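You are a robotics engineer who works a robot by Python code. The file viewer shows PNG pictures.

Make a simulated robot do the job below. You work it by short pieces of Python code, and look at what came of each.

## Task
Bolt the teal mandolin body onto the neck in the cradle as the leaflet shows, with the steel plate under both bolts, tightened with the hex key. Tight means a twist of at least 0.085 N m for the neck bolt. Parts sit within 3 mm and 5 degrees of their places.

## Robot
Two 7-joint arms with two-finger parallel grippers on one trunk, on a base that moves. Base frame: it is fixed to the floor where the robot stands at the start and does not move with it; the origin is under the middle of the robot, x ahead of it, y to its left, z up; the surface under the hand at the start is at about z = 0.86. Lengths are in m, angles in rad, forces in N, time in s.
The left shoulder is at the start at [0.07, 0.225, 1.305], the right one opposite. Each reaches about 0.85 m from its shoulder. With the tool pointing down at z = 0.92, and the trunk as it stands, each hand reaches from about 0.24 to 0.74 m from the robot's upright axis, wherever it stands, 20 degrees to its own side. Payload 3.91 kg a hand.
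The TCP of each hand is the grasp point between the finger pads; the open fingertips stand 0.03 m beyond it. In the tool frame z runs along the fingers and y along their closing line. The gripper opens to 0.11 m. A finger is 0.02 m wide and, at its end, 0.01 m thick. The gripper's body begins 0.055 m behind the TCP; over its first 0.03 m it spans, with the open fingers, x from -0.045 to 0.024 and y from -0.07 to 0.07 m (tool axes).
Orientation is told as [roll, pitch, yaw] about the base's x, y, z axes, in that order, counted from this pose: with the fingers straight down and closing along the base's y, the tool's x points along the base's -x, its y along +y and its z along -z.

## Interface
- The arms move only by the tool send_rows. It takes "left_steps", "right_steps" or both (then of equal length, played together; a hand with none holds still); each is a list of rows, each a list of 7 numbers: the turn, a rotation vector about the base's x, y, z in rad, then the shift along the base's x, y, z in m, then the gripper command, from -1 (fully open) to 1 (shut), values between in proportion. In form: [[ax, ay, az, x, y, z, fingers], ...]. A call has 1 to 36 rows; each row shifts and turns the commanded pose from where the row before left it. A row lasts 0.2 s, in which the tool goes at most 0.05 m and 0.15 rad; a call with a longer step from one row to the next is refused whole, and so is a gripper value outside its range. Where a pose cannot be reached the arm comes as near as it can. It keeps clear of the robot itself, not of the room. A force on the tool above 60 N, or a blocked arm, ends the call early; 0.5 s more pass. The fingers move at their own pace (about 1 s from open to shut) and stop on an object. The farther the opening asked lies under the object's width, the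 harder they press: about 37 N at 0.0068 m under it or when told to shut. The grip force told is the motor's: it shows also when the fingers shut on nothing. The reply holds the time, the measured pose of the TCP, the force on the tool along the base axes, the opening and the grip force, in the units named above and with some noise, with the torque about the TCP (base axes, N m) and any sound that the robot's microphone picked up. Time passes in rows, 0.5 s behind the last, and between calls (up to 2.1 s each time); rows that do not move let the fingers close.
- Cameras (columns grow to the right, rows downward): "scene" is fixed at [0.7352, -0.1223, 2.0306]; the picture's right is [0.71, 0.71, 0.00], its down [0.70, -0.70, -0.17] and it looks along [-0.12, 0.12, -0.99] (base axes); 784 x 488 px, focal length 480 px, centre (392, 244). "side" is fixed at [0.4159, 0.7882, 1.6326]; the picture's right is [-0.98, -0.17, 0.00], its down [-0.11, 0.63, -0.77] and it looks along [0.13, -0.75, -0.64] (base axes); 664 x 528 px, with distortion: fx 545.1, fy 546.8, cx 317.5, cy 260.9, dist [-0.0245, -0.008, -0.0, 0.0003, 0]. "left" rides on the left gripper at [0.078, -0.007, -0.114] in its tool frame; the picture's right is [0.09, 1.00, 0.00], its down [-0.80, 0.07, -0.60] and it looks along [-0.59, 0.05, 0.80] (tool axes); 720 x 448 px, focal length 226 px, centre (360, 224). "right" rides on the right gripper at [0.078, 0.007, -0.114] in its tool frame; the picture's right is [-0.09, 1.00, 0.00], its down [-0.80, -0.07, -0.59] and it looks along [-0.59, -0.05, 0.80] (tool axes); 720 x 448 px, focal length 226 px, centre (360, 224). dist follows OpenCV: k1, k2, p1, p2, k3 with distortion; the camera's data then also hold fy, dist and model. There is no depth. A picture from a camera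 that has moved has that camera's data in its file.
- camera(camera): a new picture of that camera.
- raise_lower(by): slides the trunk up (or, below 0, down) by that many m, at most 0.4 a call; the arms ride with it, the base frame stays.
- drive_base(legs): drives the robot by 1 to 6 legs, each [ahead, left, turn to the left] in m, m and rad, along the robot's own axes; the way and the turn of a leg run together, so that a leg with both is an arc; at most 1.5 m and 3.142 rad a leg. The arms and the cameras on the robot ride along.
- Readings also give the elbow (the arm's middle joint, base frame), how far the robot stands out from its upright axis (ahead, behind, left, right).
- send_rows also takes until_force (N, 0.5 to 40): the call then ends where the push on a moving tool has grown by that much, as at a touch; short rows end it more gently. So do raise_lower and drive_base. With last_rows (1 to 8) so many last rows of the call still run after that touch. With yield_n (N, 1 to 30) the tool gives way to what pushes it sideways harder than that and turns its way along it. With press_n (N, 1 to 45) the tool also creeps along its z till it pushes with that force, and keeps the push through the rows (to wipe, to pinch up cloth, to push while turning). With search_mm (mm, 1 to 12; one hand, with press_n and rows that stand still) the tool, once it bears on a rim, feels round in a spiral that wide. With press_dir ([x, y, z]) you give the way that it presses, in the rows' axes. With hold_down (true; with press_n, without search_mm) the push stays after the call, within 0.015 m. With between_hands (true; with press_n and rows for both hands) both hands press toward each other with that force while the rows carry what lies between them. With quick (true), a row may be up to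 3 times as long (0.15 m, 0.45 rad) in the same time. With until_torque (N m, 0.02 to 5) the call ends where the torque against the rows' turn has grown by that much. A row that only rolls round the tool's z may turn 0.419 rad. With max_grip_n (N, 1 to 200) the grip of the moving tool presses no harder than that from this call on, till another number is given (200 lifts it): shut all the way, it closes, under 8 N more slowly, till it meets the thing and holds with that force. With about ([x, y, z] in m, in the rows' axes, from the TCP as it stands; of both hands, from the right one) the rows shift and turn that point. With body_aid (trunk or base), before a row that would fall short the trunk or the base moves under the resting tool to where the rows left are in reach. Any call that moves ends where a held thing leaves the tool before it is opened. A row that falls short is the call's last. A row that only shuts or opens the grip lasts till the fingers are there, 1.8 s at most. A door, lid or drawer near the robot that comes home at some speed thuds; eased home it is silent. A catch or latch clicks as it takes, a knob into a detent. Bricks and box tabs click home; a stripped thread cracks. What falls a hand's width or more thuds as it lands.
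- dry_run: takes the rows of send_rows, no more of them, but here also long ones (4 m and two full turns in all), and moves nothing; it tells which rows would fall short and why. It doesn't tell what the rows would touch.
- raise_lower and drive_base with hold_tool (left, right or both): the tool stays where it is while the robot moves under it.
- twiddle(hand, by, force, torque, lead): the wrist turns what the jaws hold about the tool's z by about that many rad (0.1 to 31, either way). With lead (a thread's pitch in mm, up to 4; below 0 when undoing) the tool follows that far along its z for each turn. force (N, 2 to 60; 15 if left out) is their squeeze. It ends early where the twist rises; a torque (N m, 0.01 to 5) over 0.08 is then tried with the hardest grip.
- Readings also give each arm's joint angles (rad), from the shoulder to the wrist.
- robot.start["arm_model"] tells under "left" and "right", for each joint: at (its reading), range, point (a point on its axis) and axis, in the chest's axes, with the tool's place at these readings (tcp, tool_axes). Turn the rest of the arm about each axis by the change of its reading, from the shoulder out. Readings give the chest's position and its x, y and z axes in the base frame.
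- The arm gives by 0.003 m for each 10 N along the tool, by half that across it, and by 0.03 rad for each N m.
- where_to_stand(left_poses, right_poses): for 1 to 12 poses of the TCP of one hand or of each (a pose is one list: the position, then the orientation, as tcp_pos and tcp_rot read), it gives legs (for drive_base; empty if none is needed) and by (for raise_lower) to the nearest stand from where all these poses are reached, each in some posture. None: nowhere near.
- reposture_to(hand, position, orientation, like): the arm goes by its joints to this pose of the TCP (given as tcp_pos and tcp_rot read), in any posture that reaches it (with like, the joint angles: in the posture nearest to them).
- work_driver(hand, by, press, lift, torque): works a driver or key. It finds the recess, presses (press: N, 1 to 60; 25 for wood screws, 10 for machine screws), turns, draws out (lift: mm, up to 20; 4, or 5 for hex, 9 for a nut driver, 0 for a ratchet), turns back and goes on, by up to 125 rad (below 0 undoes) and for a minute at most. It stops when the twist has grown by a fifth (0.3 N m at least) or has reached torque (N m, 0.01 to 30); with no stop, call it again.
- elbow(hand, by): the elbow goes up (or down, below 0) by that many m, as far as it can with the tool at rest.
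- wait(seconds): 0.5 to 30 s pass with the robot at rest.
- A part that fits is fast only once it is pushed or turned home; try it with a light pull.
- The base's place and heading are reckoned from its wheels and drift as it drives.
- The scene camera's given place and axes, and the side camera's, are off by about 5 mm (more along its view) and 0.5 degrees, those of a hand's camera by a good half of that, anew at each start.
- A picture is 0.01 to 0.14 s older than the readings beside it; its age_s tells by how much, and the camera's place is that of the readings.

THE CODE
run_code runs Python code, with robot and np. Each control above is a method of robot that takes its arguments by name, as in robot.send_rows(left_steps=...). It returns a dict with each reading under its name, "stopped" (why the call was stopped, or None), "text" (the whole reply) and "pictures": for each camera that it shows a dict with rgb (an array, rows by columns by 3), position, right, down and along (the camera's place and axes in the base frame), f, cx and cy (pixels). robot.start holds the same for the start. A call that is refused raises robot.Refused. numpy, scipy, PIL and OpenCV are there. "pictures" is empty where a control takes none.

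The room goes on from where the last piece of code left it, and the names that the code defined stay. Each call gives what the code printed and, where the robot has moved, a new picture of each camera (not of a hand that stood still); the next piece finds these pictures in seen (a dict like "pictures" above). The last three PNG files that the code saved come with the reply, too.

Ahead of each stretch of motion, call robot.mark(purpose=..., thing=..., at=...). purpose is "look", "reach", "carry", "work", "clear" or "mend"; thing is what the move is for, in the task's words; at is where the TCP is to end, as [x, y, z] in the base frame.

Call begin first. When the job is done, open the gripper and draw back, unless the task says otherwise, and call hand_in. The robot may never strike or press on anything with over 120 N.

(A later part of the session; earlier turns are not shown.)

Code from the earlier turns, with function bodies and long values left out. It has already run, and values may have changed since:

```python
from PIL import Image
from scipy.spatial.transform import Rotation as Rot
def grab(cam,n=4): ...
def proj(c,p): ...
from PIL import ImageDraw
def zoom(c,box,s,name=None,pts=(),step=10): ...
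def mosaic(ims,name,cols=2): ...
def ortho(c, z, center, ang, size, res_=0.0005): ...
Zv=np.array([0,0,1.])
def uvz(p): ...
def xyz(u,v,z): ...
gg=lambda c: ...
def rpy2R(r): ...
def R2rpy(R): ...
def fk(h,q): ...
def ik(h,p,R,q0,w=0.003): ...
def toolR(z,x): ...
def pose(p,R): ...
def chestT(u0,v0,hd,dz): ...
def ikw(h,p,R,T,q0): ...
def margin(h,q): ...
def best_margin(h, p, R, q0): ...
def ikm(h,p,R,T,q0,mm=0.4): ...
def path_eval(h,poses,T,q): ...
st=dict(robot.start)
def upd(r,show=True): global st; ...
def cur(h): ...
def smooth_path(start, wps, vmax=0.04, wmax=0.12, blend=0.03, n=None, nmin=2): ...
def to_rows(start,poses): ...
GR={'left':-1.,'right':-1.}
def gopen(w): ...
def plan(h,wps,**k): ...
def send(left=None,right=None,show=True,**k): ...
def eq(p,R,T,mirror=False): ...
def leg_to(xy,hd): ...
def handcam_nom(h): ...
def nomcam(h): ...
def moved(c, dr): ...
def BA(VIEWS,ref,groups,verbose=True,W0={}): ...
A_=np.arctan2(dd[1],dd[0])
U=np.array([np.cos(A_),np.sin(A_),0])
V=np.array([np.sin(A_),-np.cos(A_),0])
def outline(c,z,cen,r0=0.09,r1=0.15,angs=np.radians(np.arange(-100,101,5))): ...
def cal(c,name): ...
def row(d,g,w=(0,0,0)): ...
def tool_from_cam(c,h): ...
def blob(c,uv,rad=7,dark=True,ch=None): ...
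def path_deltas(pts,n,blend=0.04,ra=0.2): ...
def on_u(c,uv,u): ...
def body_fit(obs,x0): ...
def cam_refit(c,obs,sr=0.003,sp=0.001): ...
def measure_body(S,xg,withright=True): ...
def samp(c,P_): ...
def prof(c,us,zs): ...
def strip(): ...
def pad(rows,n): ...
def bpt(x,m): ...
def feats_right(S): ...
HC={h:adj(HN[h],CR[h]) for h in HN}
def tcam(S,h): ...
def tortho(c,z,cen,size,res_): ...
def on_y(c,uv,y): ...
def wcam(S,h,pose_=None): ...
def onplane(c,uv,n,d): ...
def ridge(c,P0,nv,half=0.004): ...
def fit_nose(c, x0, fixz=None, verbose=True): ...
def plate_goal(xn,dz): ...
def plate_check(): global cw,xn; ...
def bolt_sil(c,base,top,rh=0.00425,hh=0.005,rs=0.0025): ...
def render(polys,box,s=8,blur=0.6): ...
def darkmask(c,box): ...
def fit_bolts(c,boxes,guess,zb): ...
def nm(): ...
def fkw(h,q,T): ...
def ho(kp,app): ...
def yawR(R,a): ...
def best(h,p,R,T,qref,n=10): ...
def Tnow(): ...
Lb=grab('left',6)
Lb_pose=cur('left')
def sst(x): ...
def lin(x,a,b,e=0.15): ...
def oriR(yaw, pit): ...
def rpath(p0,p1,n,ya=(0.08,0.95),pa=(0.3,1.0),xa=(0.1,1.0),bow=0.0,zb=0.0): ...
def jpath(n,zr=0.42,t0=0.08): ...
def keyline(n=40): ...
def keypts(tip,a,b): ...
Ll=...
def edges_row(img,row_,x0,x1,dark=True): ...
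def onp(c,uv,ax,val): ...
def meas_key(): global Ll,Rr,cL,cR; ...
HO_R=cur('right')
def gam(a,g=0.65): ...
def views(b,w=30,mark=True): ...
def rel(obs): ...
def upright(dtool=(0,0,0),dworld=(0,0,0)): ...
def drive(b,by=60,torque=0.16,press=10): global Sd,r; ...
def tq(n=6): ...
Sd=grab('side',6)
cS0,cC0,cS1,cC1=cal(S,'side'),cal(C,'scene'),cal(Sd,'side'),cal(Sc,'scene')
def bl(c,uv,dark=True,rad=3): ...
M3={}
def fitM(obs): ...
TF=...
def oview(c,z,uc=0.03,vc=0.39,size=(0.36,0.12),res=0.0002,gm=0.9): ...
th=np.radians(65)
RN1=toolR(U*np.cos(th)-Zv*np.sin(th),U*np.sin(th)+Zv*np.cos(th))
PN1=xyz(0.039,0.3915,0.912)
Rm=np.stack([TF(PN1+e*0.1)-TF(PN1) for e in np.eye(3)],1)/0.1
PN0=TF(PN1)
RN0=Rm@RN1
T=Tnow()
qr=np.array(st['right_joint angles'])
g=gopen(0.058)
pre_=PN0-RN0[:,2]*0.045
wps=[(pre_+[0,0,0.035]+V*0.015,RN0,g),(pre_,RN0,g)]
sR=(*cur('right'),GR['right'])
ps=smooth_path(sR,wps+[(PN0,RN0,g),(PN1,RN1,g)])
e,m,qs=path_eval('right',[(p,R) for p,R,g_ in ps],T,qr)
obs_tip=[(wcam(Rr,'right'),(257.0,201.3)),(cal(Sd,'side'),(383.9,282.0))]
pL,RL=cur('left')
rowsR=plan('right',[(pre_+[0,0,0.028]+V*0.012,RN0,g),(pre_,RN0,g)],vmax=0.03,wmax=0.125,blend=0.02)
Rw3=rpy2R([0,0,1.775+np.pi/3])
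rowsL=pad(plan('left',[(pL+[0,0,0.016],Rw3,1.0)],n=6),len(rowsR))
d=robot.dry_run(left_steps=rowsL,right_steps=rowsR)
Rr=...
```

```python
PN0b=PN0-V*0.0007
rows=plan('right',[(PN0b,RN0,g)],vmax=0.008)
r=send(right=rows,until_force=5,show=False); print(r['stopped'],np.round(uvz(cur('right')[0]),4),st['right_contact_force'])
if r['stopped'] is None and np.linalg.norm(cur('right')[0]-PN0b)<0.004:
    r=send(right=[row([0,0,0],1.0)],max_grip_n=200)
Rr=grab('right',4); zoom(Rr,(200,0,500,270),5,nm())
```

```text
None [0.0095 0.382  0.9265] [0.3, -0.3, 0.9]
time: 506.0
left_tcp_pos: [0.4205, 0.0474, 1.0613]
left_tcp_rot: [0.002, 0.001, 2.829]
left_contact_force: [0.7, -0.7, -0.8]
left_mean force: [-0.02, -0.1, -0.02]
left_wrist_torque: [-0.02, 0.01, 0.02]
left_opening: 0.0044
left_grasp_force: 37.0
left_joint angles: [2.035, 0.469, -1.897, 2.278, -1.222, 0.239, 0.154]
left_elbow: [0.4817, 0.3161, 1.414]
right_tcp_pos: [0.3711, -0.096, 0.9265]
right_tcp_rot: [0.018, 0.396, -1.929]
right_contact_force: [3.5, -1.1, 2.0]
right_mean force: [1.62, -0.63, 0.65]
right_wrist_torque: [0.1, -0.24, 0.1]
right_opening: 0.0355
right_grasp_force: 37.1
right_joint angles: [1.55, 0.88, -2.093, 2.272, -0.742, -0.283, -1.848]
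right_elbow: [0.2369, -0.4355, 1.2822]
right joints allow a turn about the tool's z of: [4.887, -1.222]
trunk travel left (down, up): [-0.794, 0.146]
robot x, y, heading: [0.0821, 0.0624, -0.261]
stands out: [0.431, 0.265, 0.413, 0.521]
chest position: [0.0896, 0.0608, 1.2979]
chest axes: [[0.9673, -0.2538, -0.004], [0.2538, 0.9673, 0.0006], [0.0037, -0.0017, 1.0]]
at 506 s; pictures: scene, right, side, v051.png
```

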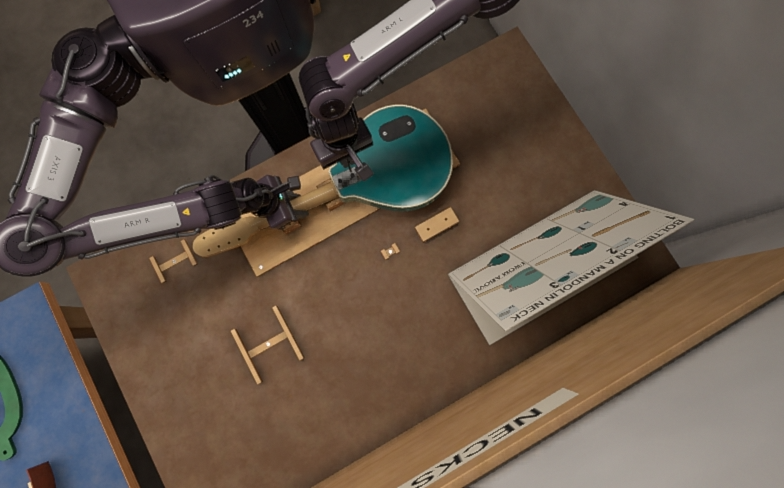

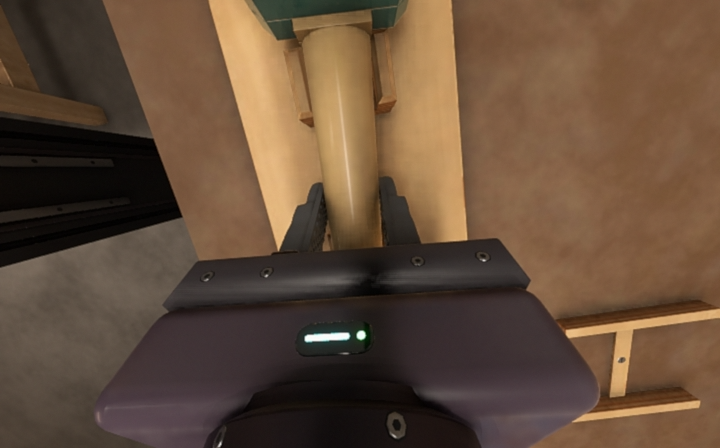

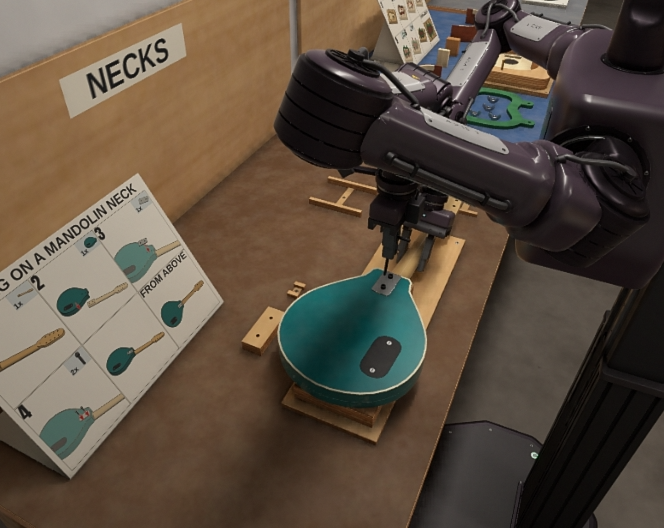

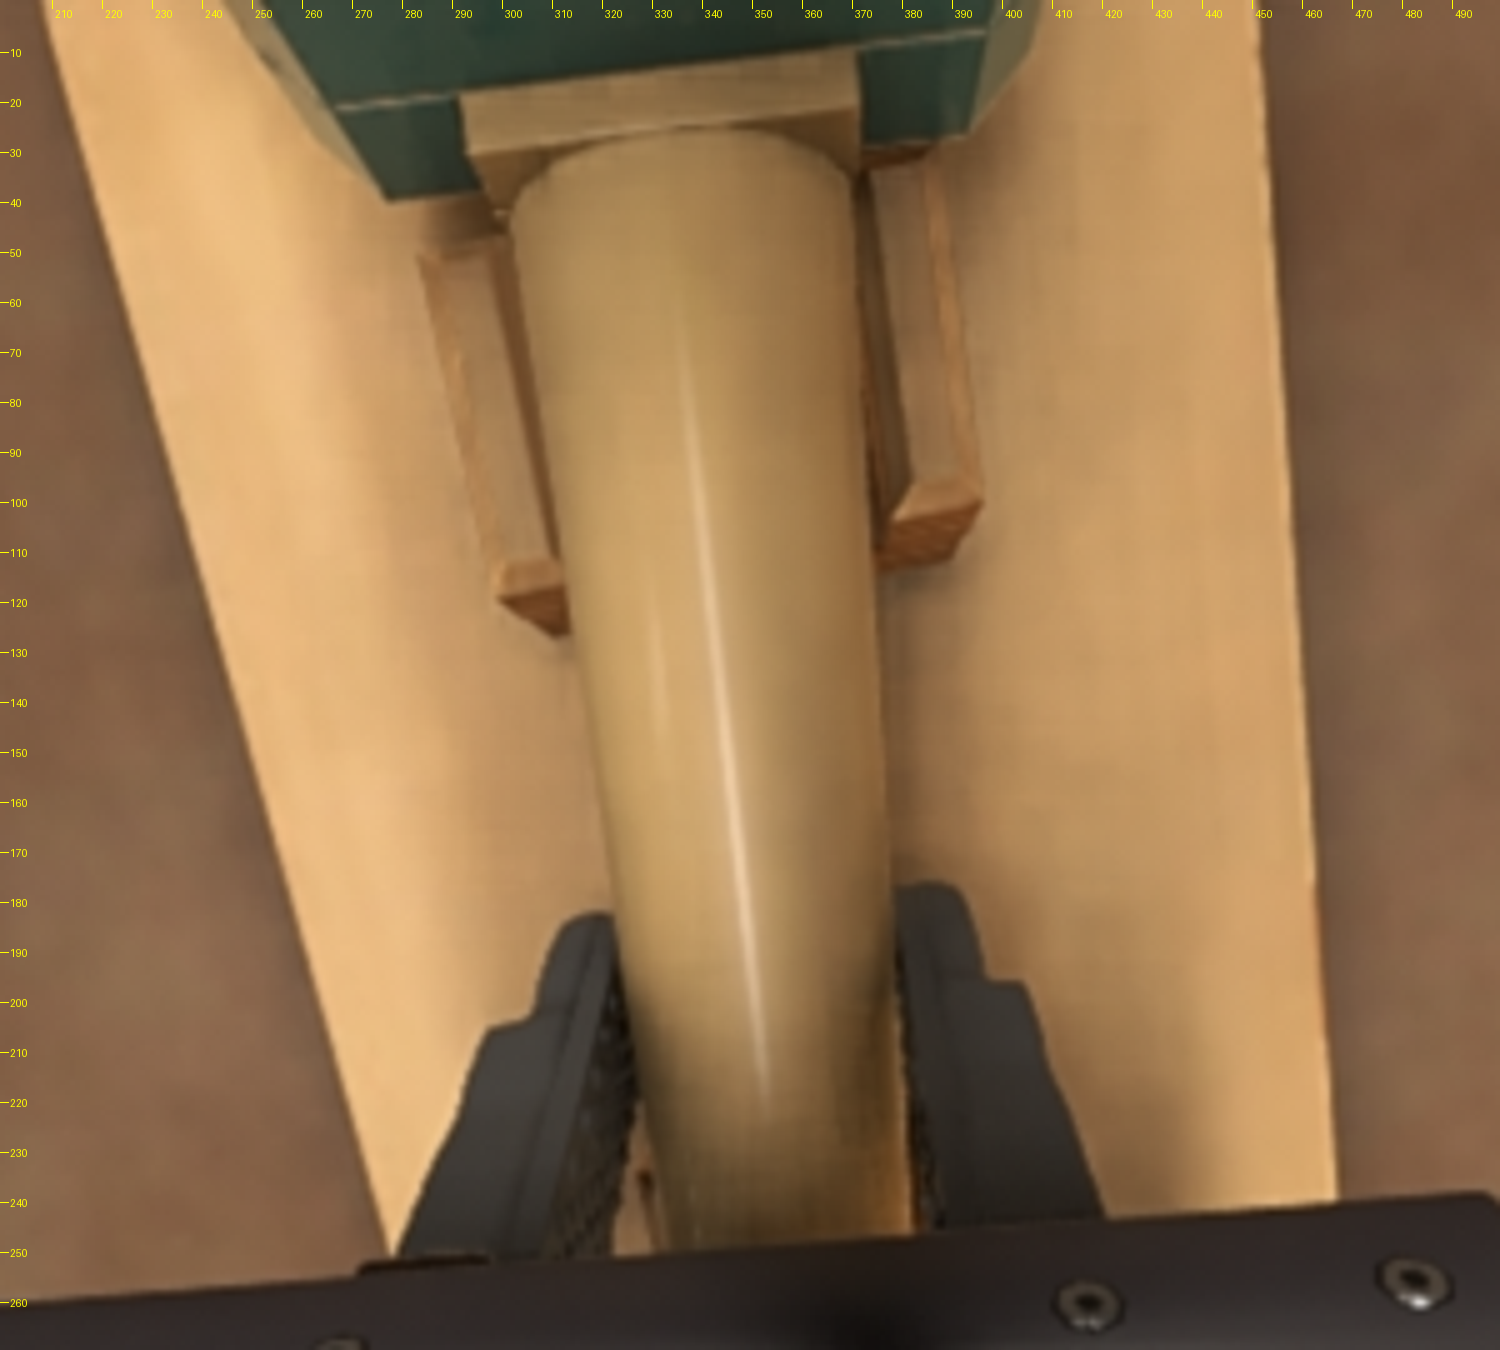

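```python
def Hm(p,R): H=np.eye(4); H[:3,:3]=R; H[:3,3]=p; return H
def H_of(TF):
    o=xyz(0.1,0.39,0.9); R=np.stack([TF(o+e*0.1)-TF(o) for e in np.eye(3)],1)/0.1; return Hm(TF(o)-R@o,R)
def Hrot(c,rv): R=Rot.from_rotvec(rv).as_matrix(); return Hm(c-R@c,R)
pc,Rc=cur('right'); G0=np.linalg.inv(H_of(TF))@Hm(pc,Rc)   # hand pose when the mandolin is home
print(np.round(uvz(G0[:3,3]),4))
tail=xyz(0.44,0.39,0.895)
G1=Hrot(tail,-V*np.radians(2.85))@G0
p1,R1=G1[:3,3],yawR(G1[:3,:3],np.radians(0.9)); print(np.round(uvz(p1),4),np.round(uvz(pc),4))
Gl=Hrot(TF(tail),-V*np.radians(0.7))@Hm(pc,Rc)
rows=plan('right',[(Gl[:3,3],Gl[:3,:3],1.0),(p1,R1,1.0)],vmax=0.004,wmax=0.012,blend=0.002); print(len(rows))
robot.mark(purpose='mend',thing='neck',at=[float(x) for x in G0[:3,3]])
r=send(right=rows,until_force=22)
Rr=grab('right',4); Sc=grab('scene',5); Sd=grab('side',5); Ll=grab('left',4)
zoom(Rr,(200,0,500,270),4,nm())
mosaic([zoom(Sc,(195,85,470,280),3,step=20),zoom(Sd,(270,180,490,420),3,step=20)],nm(),2)
```

```text
[0.0384 0.39   0.9116]
[0.0397 0.39   0.9316] [0.0078 0.3832 0.9265]
12
time: 508.6
left_tcp_pos: [0.4206, 0.0472, 1.0612]
left_tcp_rot: [0.002, 0.001, 2.829]
left_contact_force: [0.5, 0.2, -0.2]
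left_wrist_torque: [-0.01, 0.02, 0.02]
left_opening: 0.0044
left_grasp_force: 37.4
left_joint angles: [2.032, 0.469, -1.901, 2.278, -1.22, 0.234, 0.154]
left_elbow: [0.4829, 0.3116, 1.4167]
right_tcp_pos: [0.3842, -0.0671, 0.9313]
right_tcp_rot: [0.004, 0.378, -1.843]
right_contact_force: [1.4, -3.7, -5.5]
right_wrist_torque: [0.02, -0.11, -0.58]
right_opening: 0.0357
right_grasp_force: 36.6
right_joint angles: [1.562, 0.731, -2.053, 2.21, -0.787, -0.225, -1.805]
right_elbow: [0.2782, -0.4126, 1.2901]
right joints allow a turn about the tool's z of: [4.887, -1.396]
trunk travel left (down, up): [-0.794, 0.146]
robot x, y, heading: [0.082, 0.0624, -0.261]
stands out: [0.431, 0.265, 0.412, 0.488]
chest position: [0.09, 0.0625, 1.2998]
chest axes: [[0.9672, -0.2539, -0.0044], [0.2539, 0.9672, 0.0008], [0.0041, -0.0019, 1.0]]
at 509 s; pictures: scene, right, side, v052.png, v053.png
```

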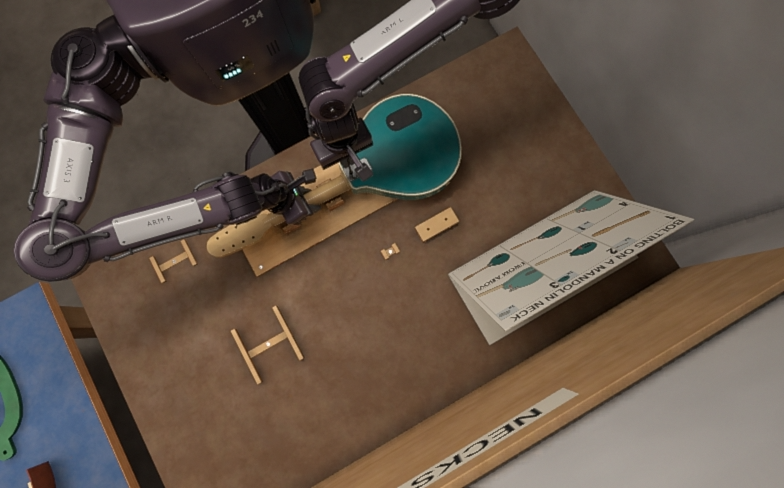

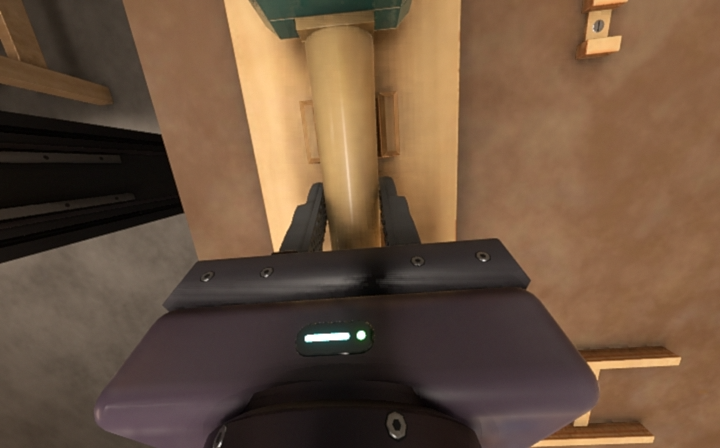

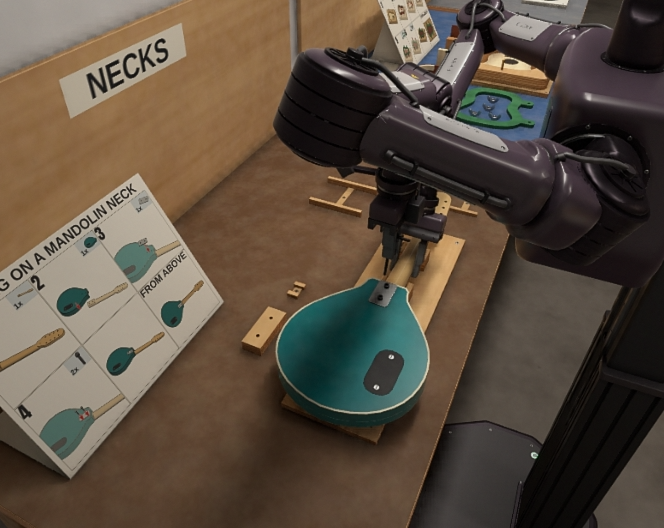

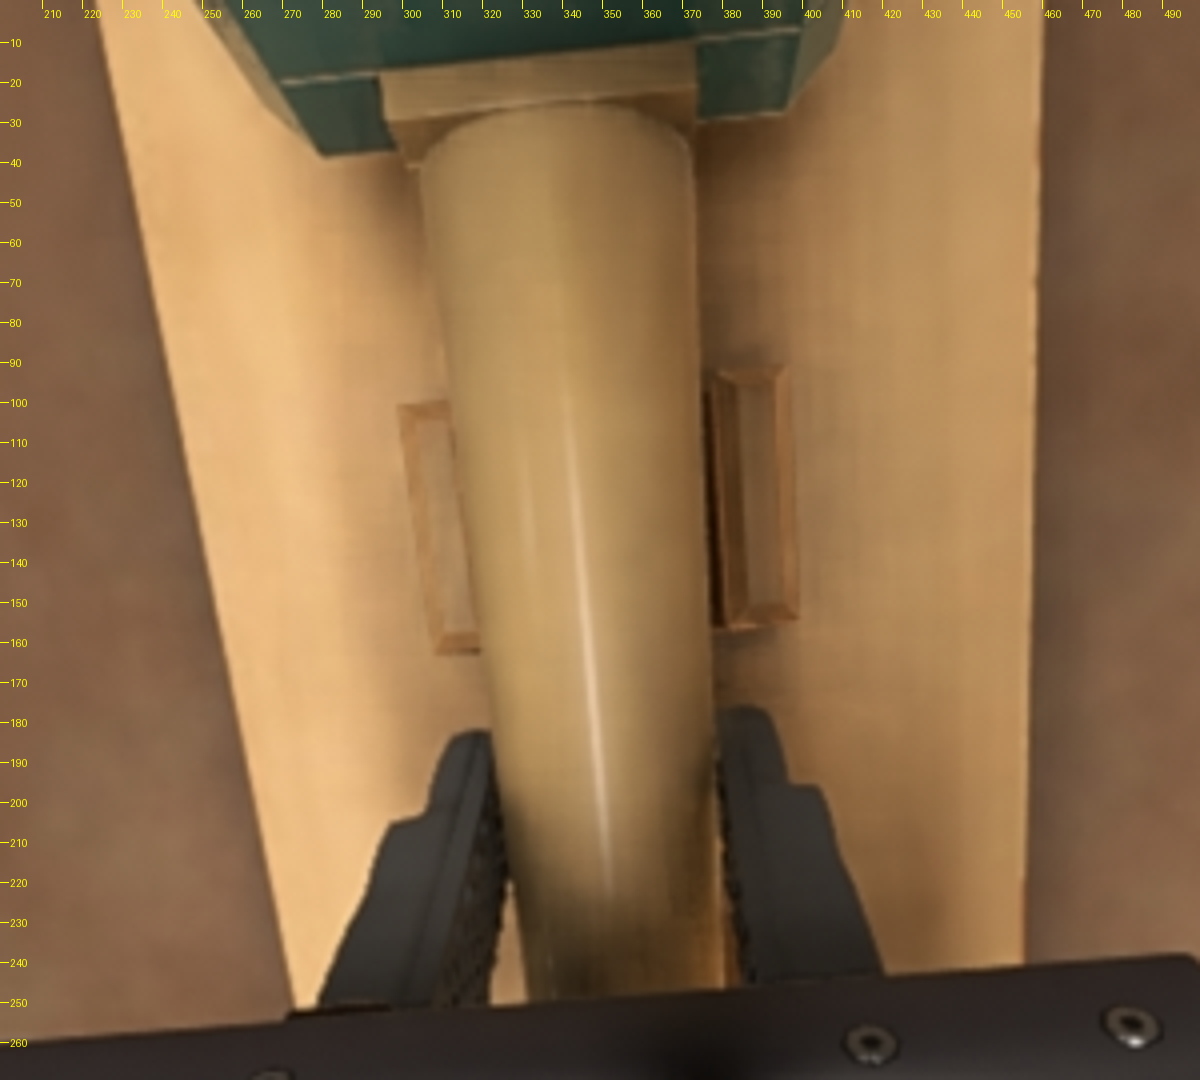

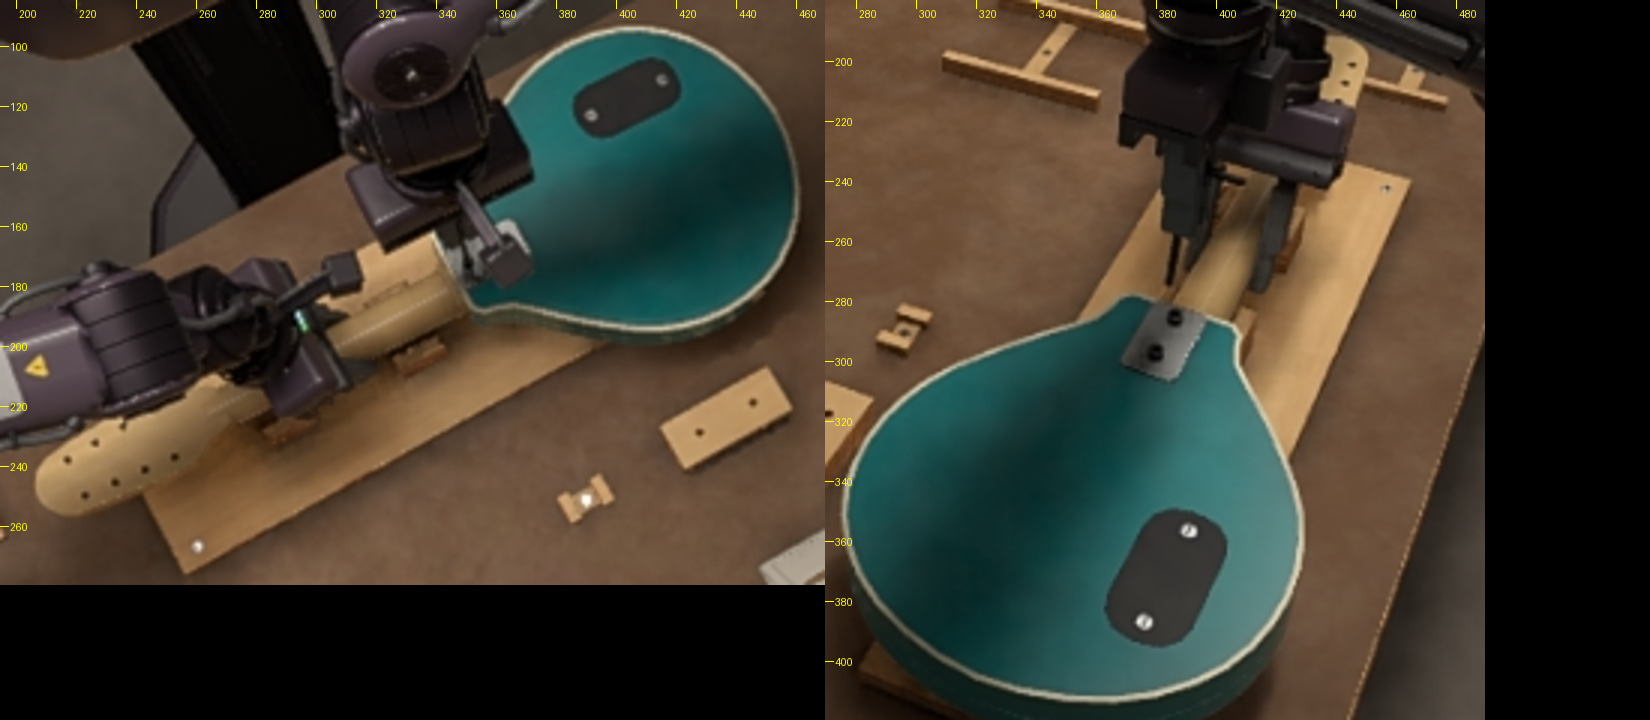

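```python
cS1,cC1=cal(Sd,'side'),cal(Sc,'scene')
TF=fitM([(cC1,'h1',(252.8,236.8)),(cC1,'h2',(242.8,240.9)),(cC1,'h3',(232.8,245.2)),(cC1,'h4',(222.8,249.5)),(cC1,'n3',(226.2,232)),(cC1,'n4',(217,237.7)),(cS1,'n4',(444.5,201)),(cS1,'n3',(442.8,207)),(cS1,'s1',(390.8,356.5)),(cS1,'s2',(376,386.8)),(cC1,'s1',(391.5,122.8)),(cC1,'s2',(415.2,111))])
for u in (-0.23,-0.045,-0.007,0.04,0.073,0.113,0.19,0.4): print(u,np.round(uvz(TF(xyz(u,0.39,0.892)))-[u,0.39,0.892],4))
mosaic([oview(wcam(Rr,'right'),0.904),oview(wcam(Ll,'left'),0.904)],nm(),1)
```

```text
du,dv,dz mm [ 1.5  0.5 10.8] rot about U,V,Z deg [ 0.05 -3.08 -1.02] rms 0.12
-0.23 [-0.0007 -0.007   0.0335]
-0.045 [-0.001  -0.0037  0.0235]
-0.007 [-0.001  -0.0031  0.0215]
0.04 [-0.0011 -0.0022  0.019 ]
0.073 [-0.0012 -0.0016  0.0172]
0.113 [-0.0012 -0.0009  0.015 ]
0.19 [-0.0014  0.0004  0.0109]
0.4 [-0.0017  0.0042 -0.0004]
at 509 s; pictures: v054.png
```

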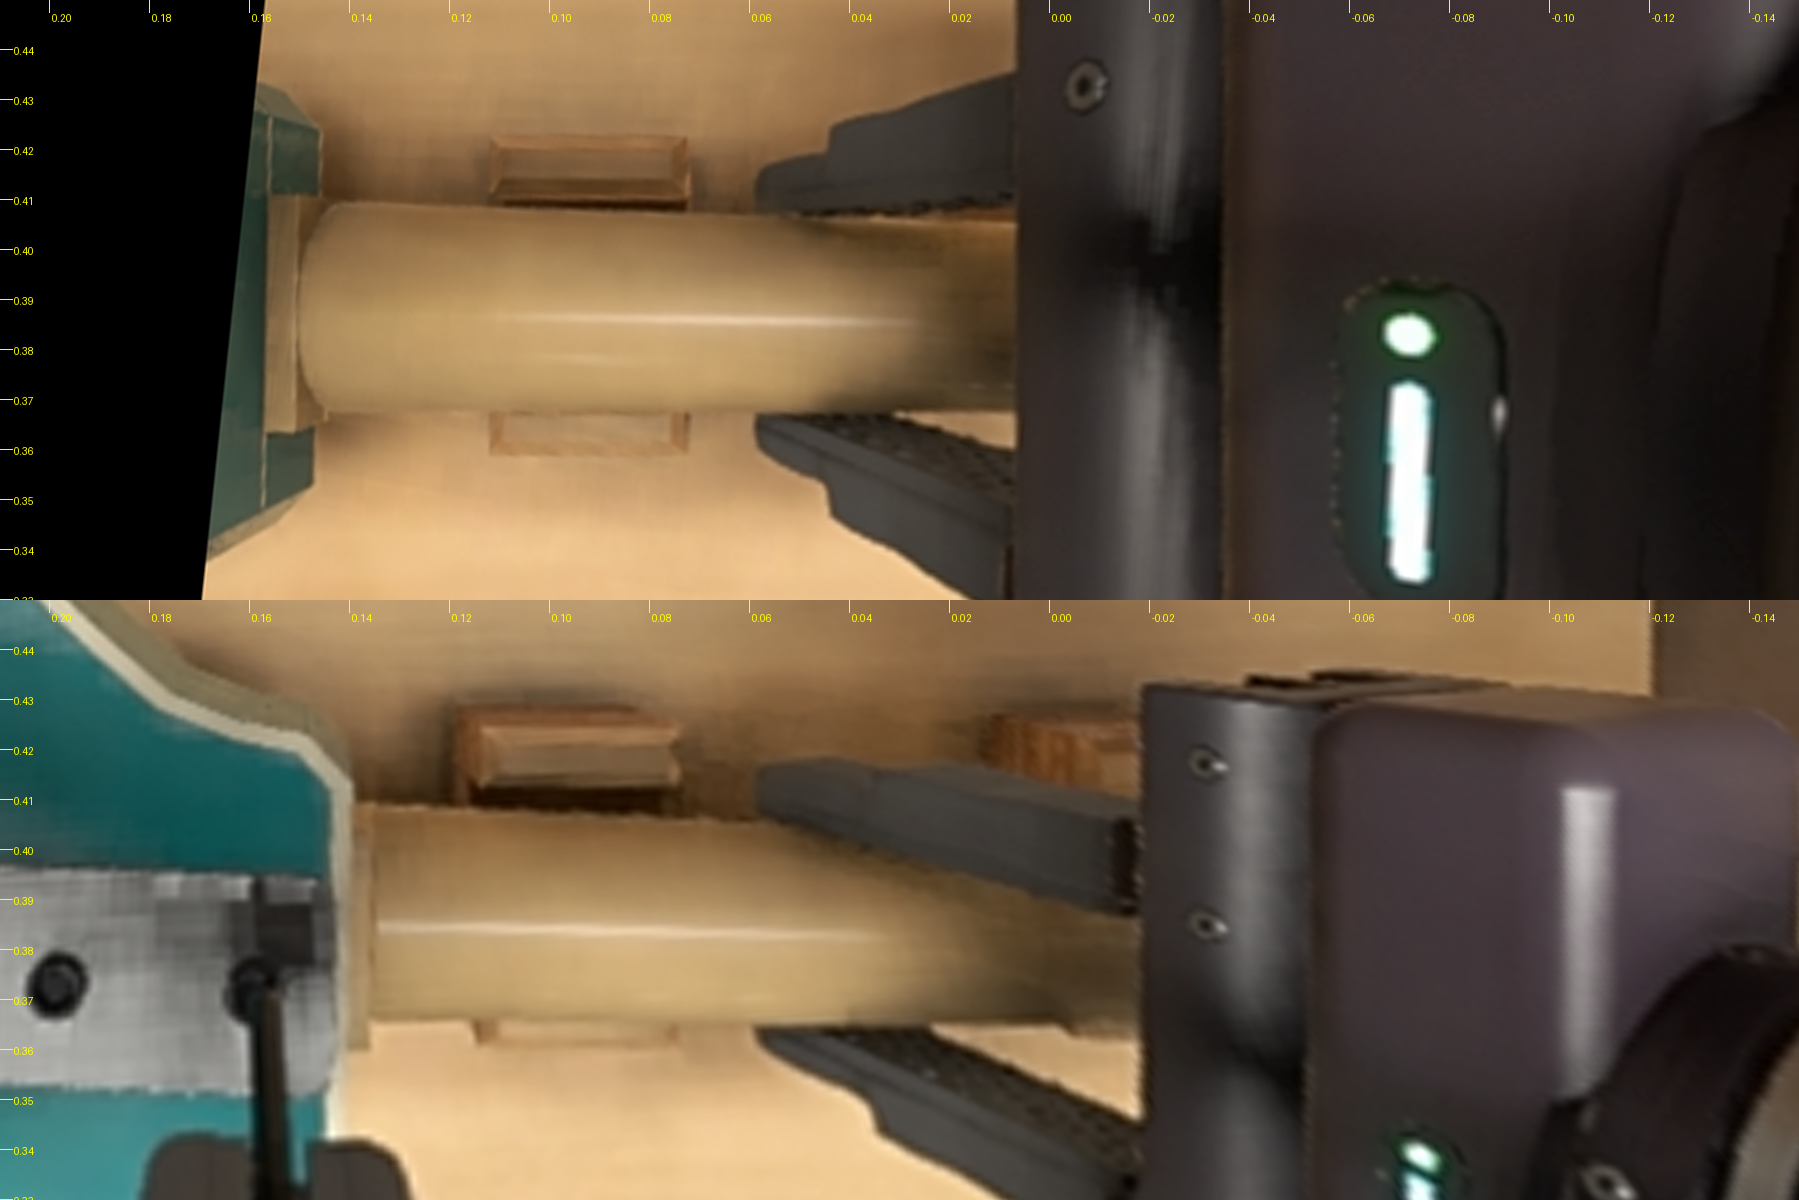

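```python
pc,Rc=cur('right')
Gd=Hrot(xyz(0.40,0.39,0.895),V*np.radians(0.5))@Hm(pc,Rc)
p1=Gd[:3,3]+U*0.0016+V*0.0024; R1=yawR(Gd[:3,:3],np.radians(1.8))
rows=plan('right',[(p1,R1,1.0)],n=5)
r=send(right=rows,until_force=15,show=False); print(r['stopped'],st['right_contact_force'],st['right_wrist_torque'],st['right_opening'])
def refit(TF0):
    global Sc,Sd,cS1,cC1
    Sc=grab('scene',5); Sd=grab('side',5); cS1,cC1=cal(Sd,'side'),cal(Sc,'scene')
    def ob(c,k): return (c,k,proj(c,TF0(M3[k]))-.5)
    TF=fitM([ob(cC1,k) for k in ('h1','h2','h3','h4','n4','s1','s2')]+[ob(cS1,k) for k in ('s1','s2')])
    print([(u,np.round((uvz(TF(xyz(u,0.39,0.892)))-[u,0.39,0.892])*1000,1).tolist()) for u in (-0.045,0.04,0.113,0.4)])
    return TF
TFo=TF; TF=refit(lambda P: TFo(P)+V*0.002*(P@U<0)-Zv*0.004*(P@U<0))
```

```text
None [2.0, -1.0, -6.7] [-0.07, -0.04, -0.75] 0.0357
du,dv,dz mm [ 3.9  0.4 11.6] rot about U,V,Z deg [-1.93 -2.59 -0.07] rms 0.1
[(-0.045, [1.7, 1.8, 22.3]), (0.04, [1.6, 1.9, 18.5]), (0.113, [1.5, 2.1, 15.2]), (0.4, [1.2, 2.6, 2.2])]
at 510 s; pictures: scene, right, side
```

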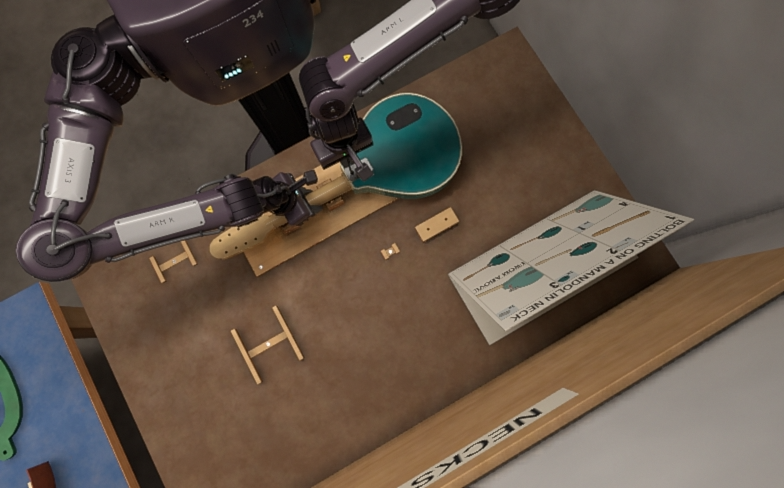

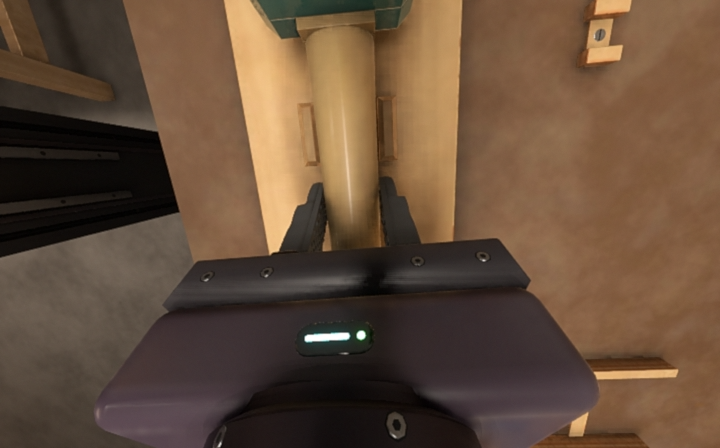

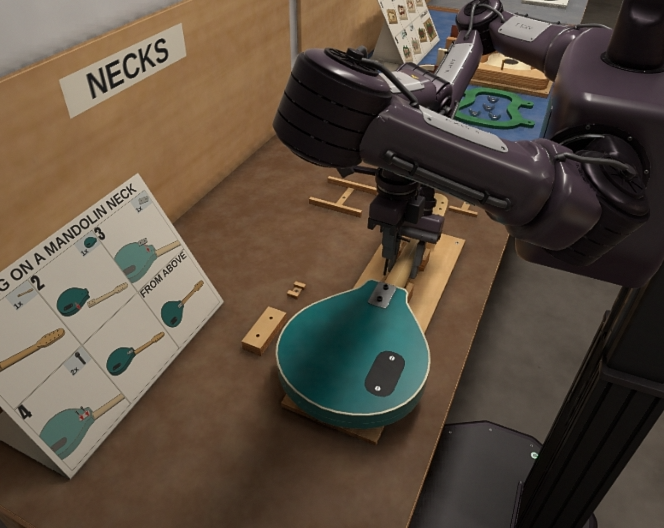

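```python
Rr=grab('right',5); Ll=grab('left',4)
print(np.round(uvz(cur('right')[0]),4),np.round(uvz(G0[:3,3]),4),np.round(np.degrees(Rot.from_matrix(cur('right')[1]@G0[:3,:3].T).as_rotvec()@np.stack([U,V,Zv],1)),2))
mosaic([oview(wcam(Rr,'right'),0.904,uc=0.09,size=(0.16,0.08),res=0.0001),zoom(Sd,(410,185,470,225),20)],nm(),1)
```

```text
[0.0412 0.391  0.9281] [0.0384 0.39   0.9116] [ 0.24 -2.72  1.47]
at 510 s; pictures: v055.png
```

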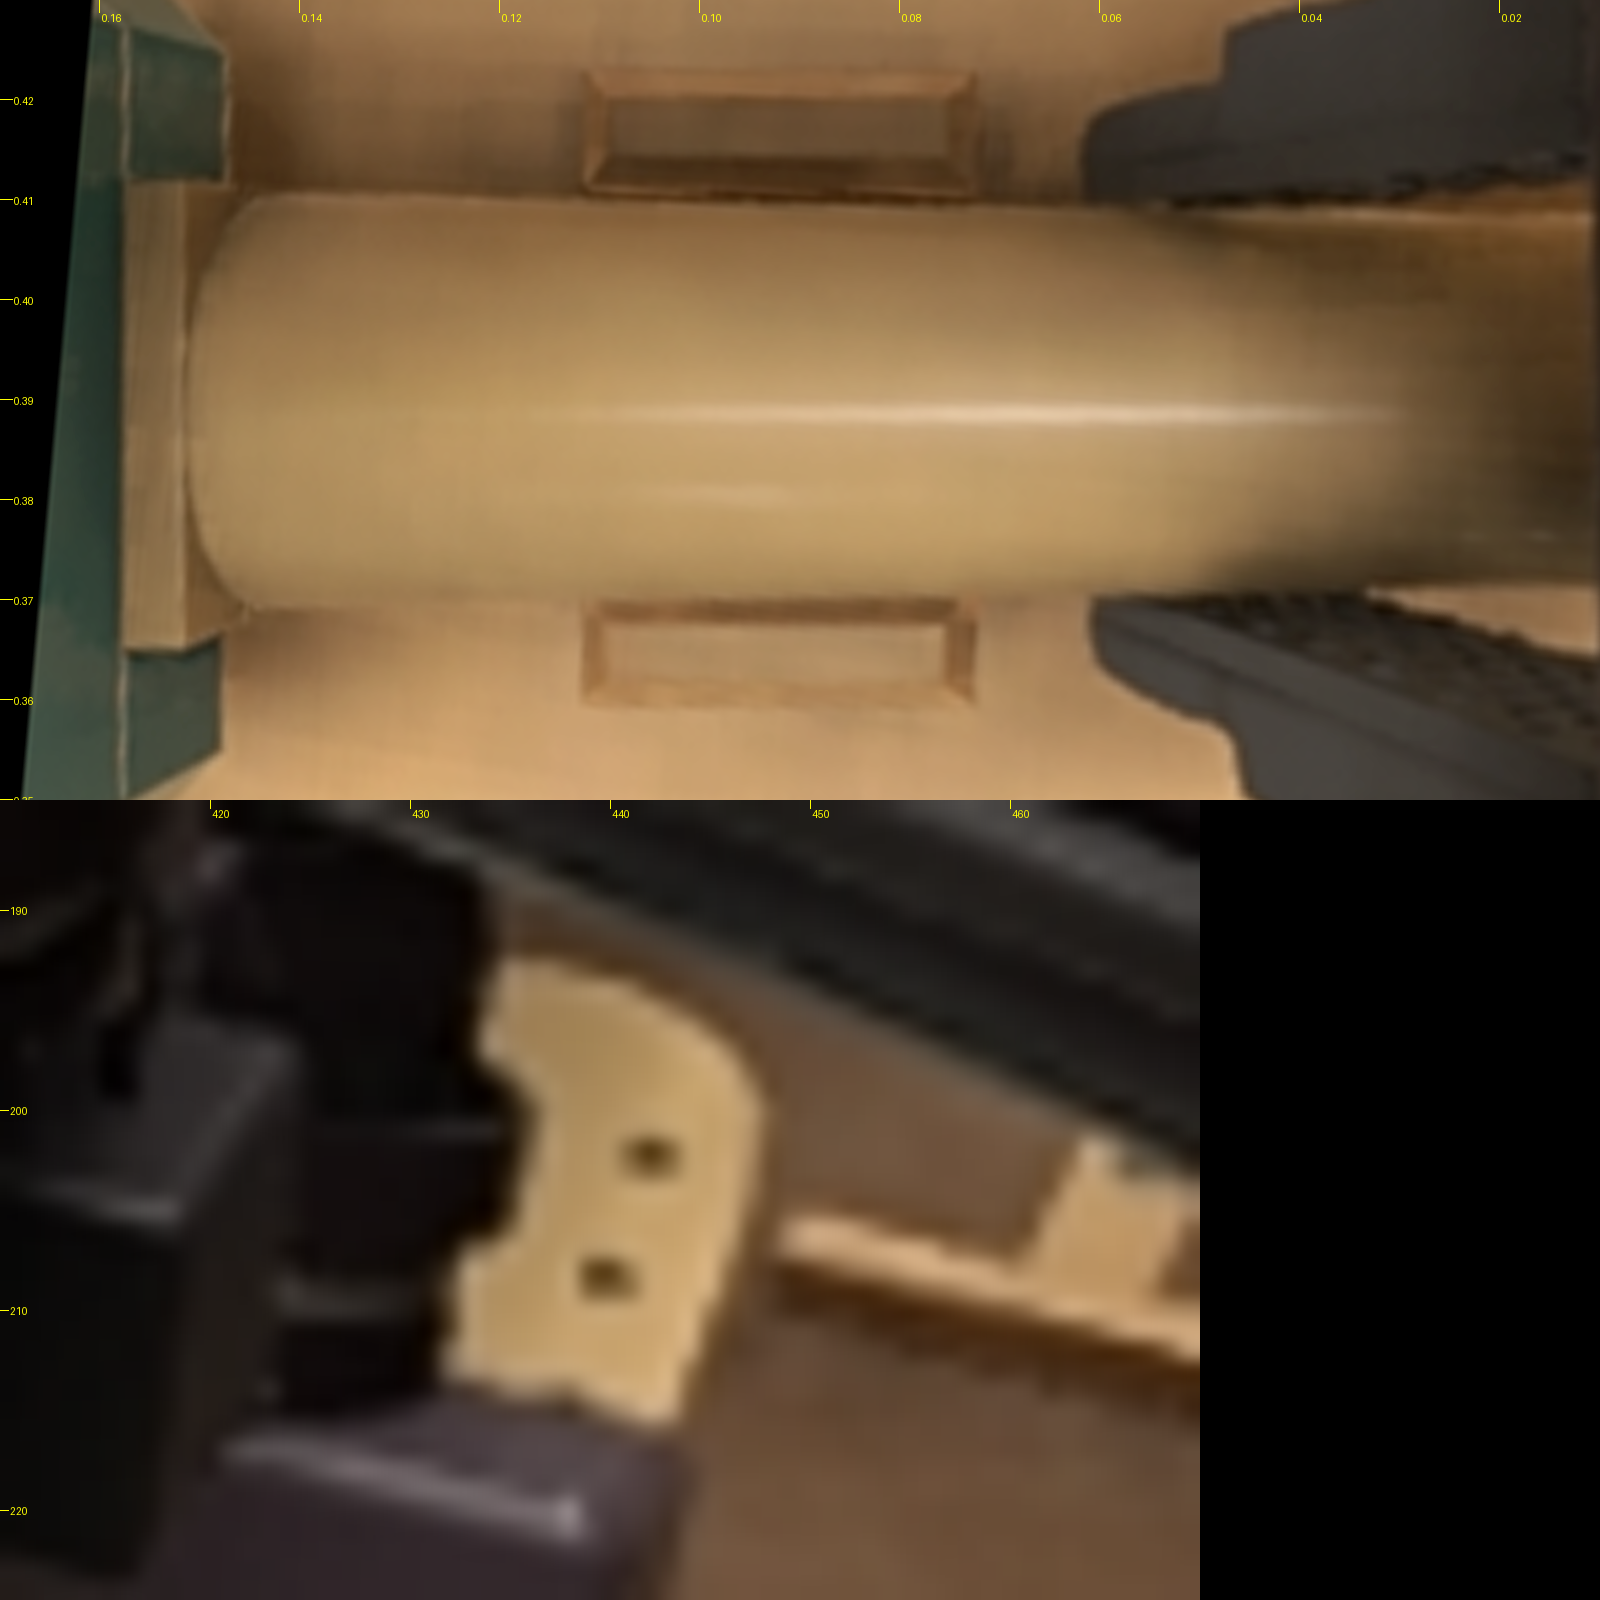

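```python
pc,Rc=cur('right')
tl=xyz(0.40,0.39,0.895)
Ga=Hrot(tl,V*np.radians(1.5))@Hm(pc,Rc); Gb=Hrot(tl,V*np.radians(2.85))@Hm(pc,Rc)
rows=plan('right',[(Ga[:3,3]-U*0.0005+V*0.0003,yawR(Ga[:3,:3],np.radians(-0.3)),1.0),(Gb[:3,3]-U*0.001+V*0.0003,yawR(Gb[:3,:3],np.radians(-1.2)),1.0)],n=10,blend=0.001)
r=send(right=rows,until_force=10)
print(np.round(uvz(cur('right')[0]),4))
TF=refit(lambda P:P)
```

```text
time: 512.1
left_tcp_pos: [0.4204, 0.0479, 1.0614]
left_tcp_rot: [0.003, 0.001, 2.829]
left_contact_force: [-0.1, 0.2, -0.1]
left_wrist_torque: [0.02, -0.01, -0.01]
left_opening: 0.0044
left_grasp_force: 37.1
left_joint angles: [2.032, 0.469, -1.901, 2.276, -1.22, 0.234, 0.154]
left_elbow: [0.4829, 0.3116, 1.4167]
right_tcp_pos: [0.3864, -0.0654, 0.9127]
right_tcp_rot: [0.002, 0.436, -1.821]
right_contact_force: [1.4, 0.2, -1.7]
right_wrist_torque: [0.09, 0.26, -0.2]
right_opening: 0.0357
right_grasp_force: 37.0
right_joint angles: [1.501, 0.764, -2.079, 2.161, -0.688, -0.215, -1.937]
right_elbow: [0.2663, -0.4172, 1.2737]
right joints allow a turn about the tool's z of: [5.061, -1.222]
trunk travel left (down, up): [-0.794, 0.146]
robot x, y, heading: [0.082, 0.0624, -0.261]
stands out: [0.431, 0.265, 0.413, 0.496]
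chest position: [0.0899, 0.0625, 1.2995]
chest axes: [[0.9673, -0.2538, -0.0039], [0.2538, 0.9673, 0.0003], [0.0037, -0.0013, 1.0]]
[0.0414 0.3897 0.9127]
du,dv,dz mm [1.1 0.2 1.4] rot about U,V,Z deg [-1.15 -0.01 -0.05] rms 0.1
[(-0.045, [1.1, 1.1, 1.5]), (0.04, [1.1, 1.2, 1.4]), (0.113, [1.1, 1.2, 1.4]), (0.4, [1.1, 1.5, 1.4])]
at 512 s; pictures: scene, right, side
```

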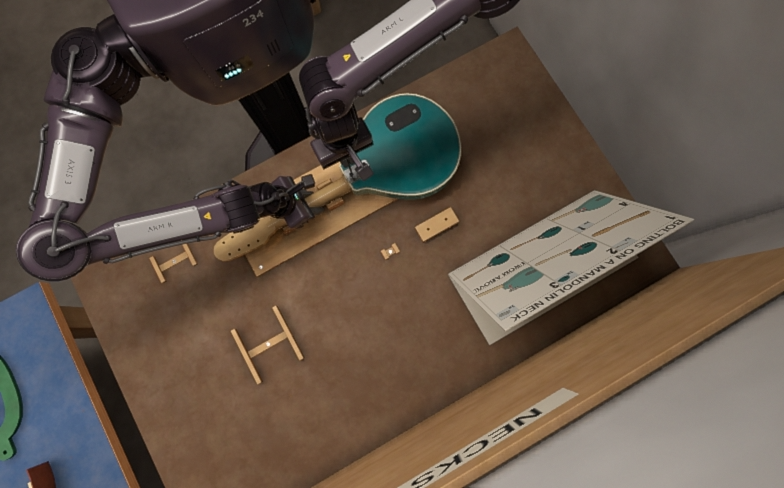

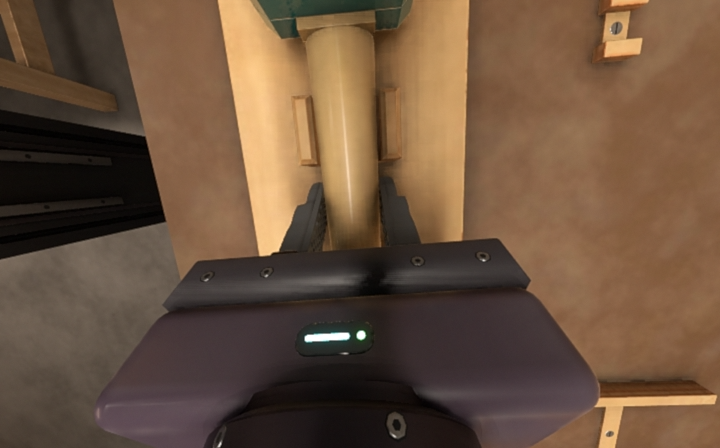

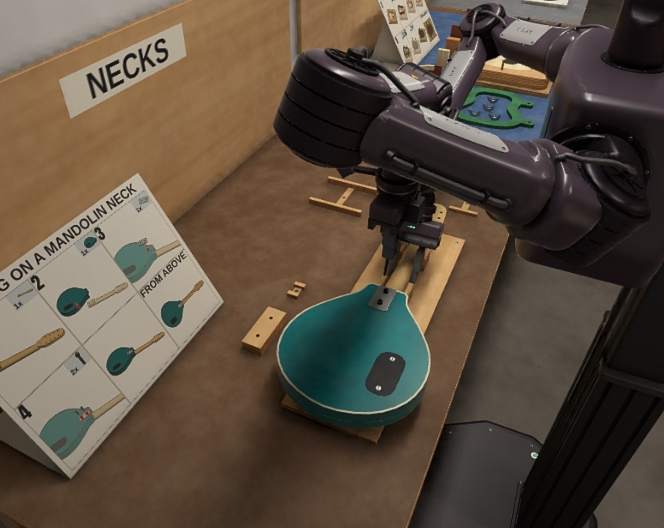

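```python
pc,Rc=cur('right'); g=gopen(0.056)
pS,RS=HO_R[0]-0.035*HO_R[1][:,2],HO_R[1]
robot.mark(purpose='clear',thing='neck',at=[float(x) for x in pS])
r=send(right=[row([0,0,-0.0006],1.0),row([0,0,0],g)],show=False); print(st['right_opening'],st['right_contact_force'])
if st['right_opening']>0.05:
    pc,Rc=cur('right'); a=pc-Rc[:,2]*0.05
    rows=plan('right',[(a,Rc,g),(a+[0,0,0.03]+V*0.012,Rot.from_rotvec(0.1*Rot.from_matrix(RS@Rc.T).as_rotvec()).as_matrix()@Rc,g),(pS,RS,gopen(0.022))],vmax=0.022,wmax=0.125,blend=0.015)
    d=robot.dry_run(right_steps=rows); print(len(rows),d['text'])
    if 'every row is in reach' in d['text']:
        r=send(right=rows)
        Sc=grab('scene',5); Sd=grab('side',5); meas_key()
        mosaic([zoom(Sc,(195,85,470,280),3,step=20),zoom(Sd,(270,180,490,420),3,step=20),zoom(gam(Rr['rgb']),(180,90,290,240),6),zoom(gam(Ll['rgb']),(310,120,420,260),6)],nm(),2)
```

```text
0.0557 [-0.3, -0.5, -0.7]
15 every row is in reach
time: 516.5
left_tcp_pos: [0.4199, 0.0472, 1.0615]
left_tcp_rot: [0.002, 0.001, 2.829]
left_contact_force: [0.2, -0.3, -0.6]
left_wrist_torque: [-0.01, 0.0, 0.0]
left_opening: 0.0044
left_grasp_force: 37.1
left_joint angles: [2.028, 0.468, -1.904, 2.274, -1.218, 0.23, 0.15]
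left_elbow: [0.4831, 0.3138, 1.4159]
right_tcp_pos: [0.4511, -0.1248, 1.0167]
right_tcp_rot: [-2.705, 1.564, 1.389]
right_contact_force: [-0.3, 0.5, 0.7]
right_wrist_torque: [0.06, 0.0, 0.0]
right_opening: 0.0218
right_grasp_force: 0.1
right_joint angles: [1.059, 1.201, -2.026, 2.002, 0.522, 0.511, -2.166]
right_elbow: [0.124, -0.464, 1.2329]
right joints allow a turn about the tool's z of: [5.236, -0.873]
trunk travel left (down, up): [-0.794, 0.146]
robot x, y, heading: [0.082, 0.0624, -0.261]
stands out: [0.436, 0.265, 0.412, 0.574]
chest position: [0.0892, 0.0623, 1.3002]
chest axes: [[0.9672, -0.2538, -0.0031], [0.2538, 0.9673, 0.001], [0.0028, -0.0017, 1.0]]
at 516 s; pictures: scene, right, side, v056.png
```

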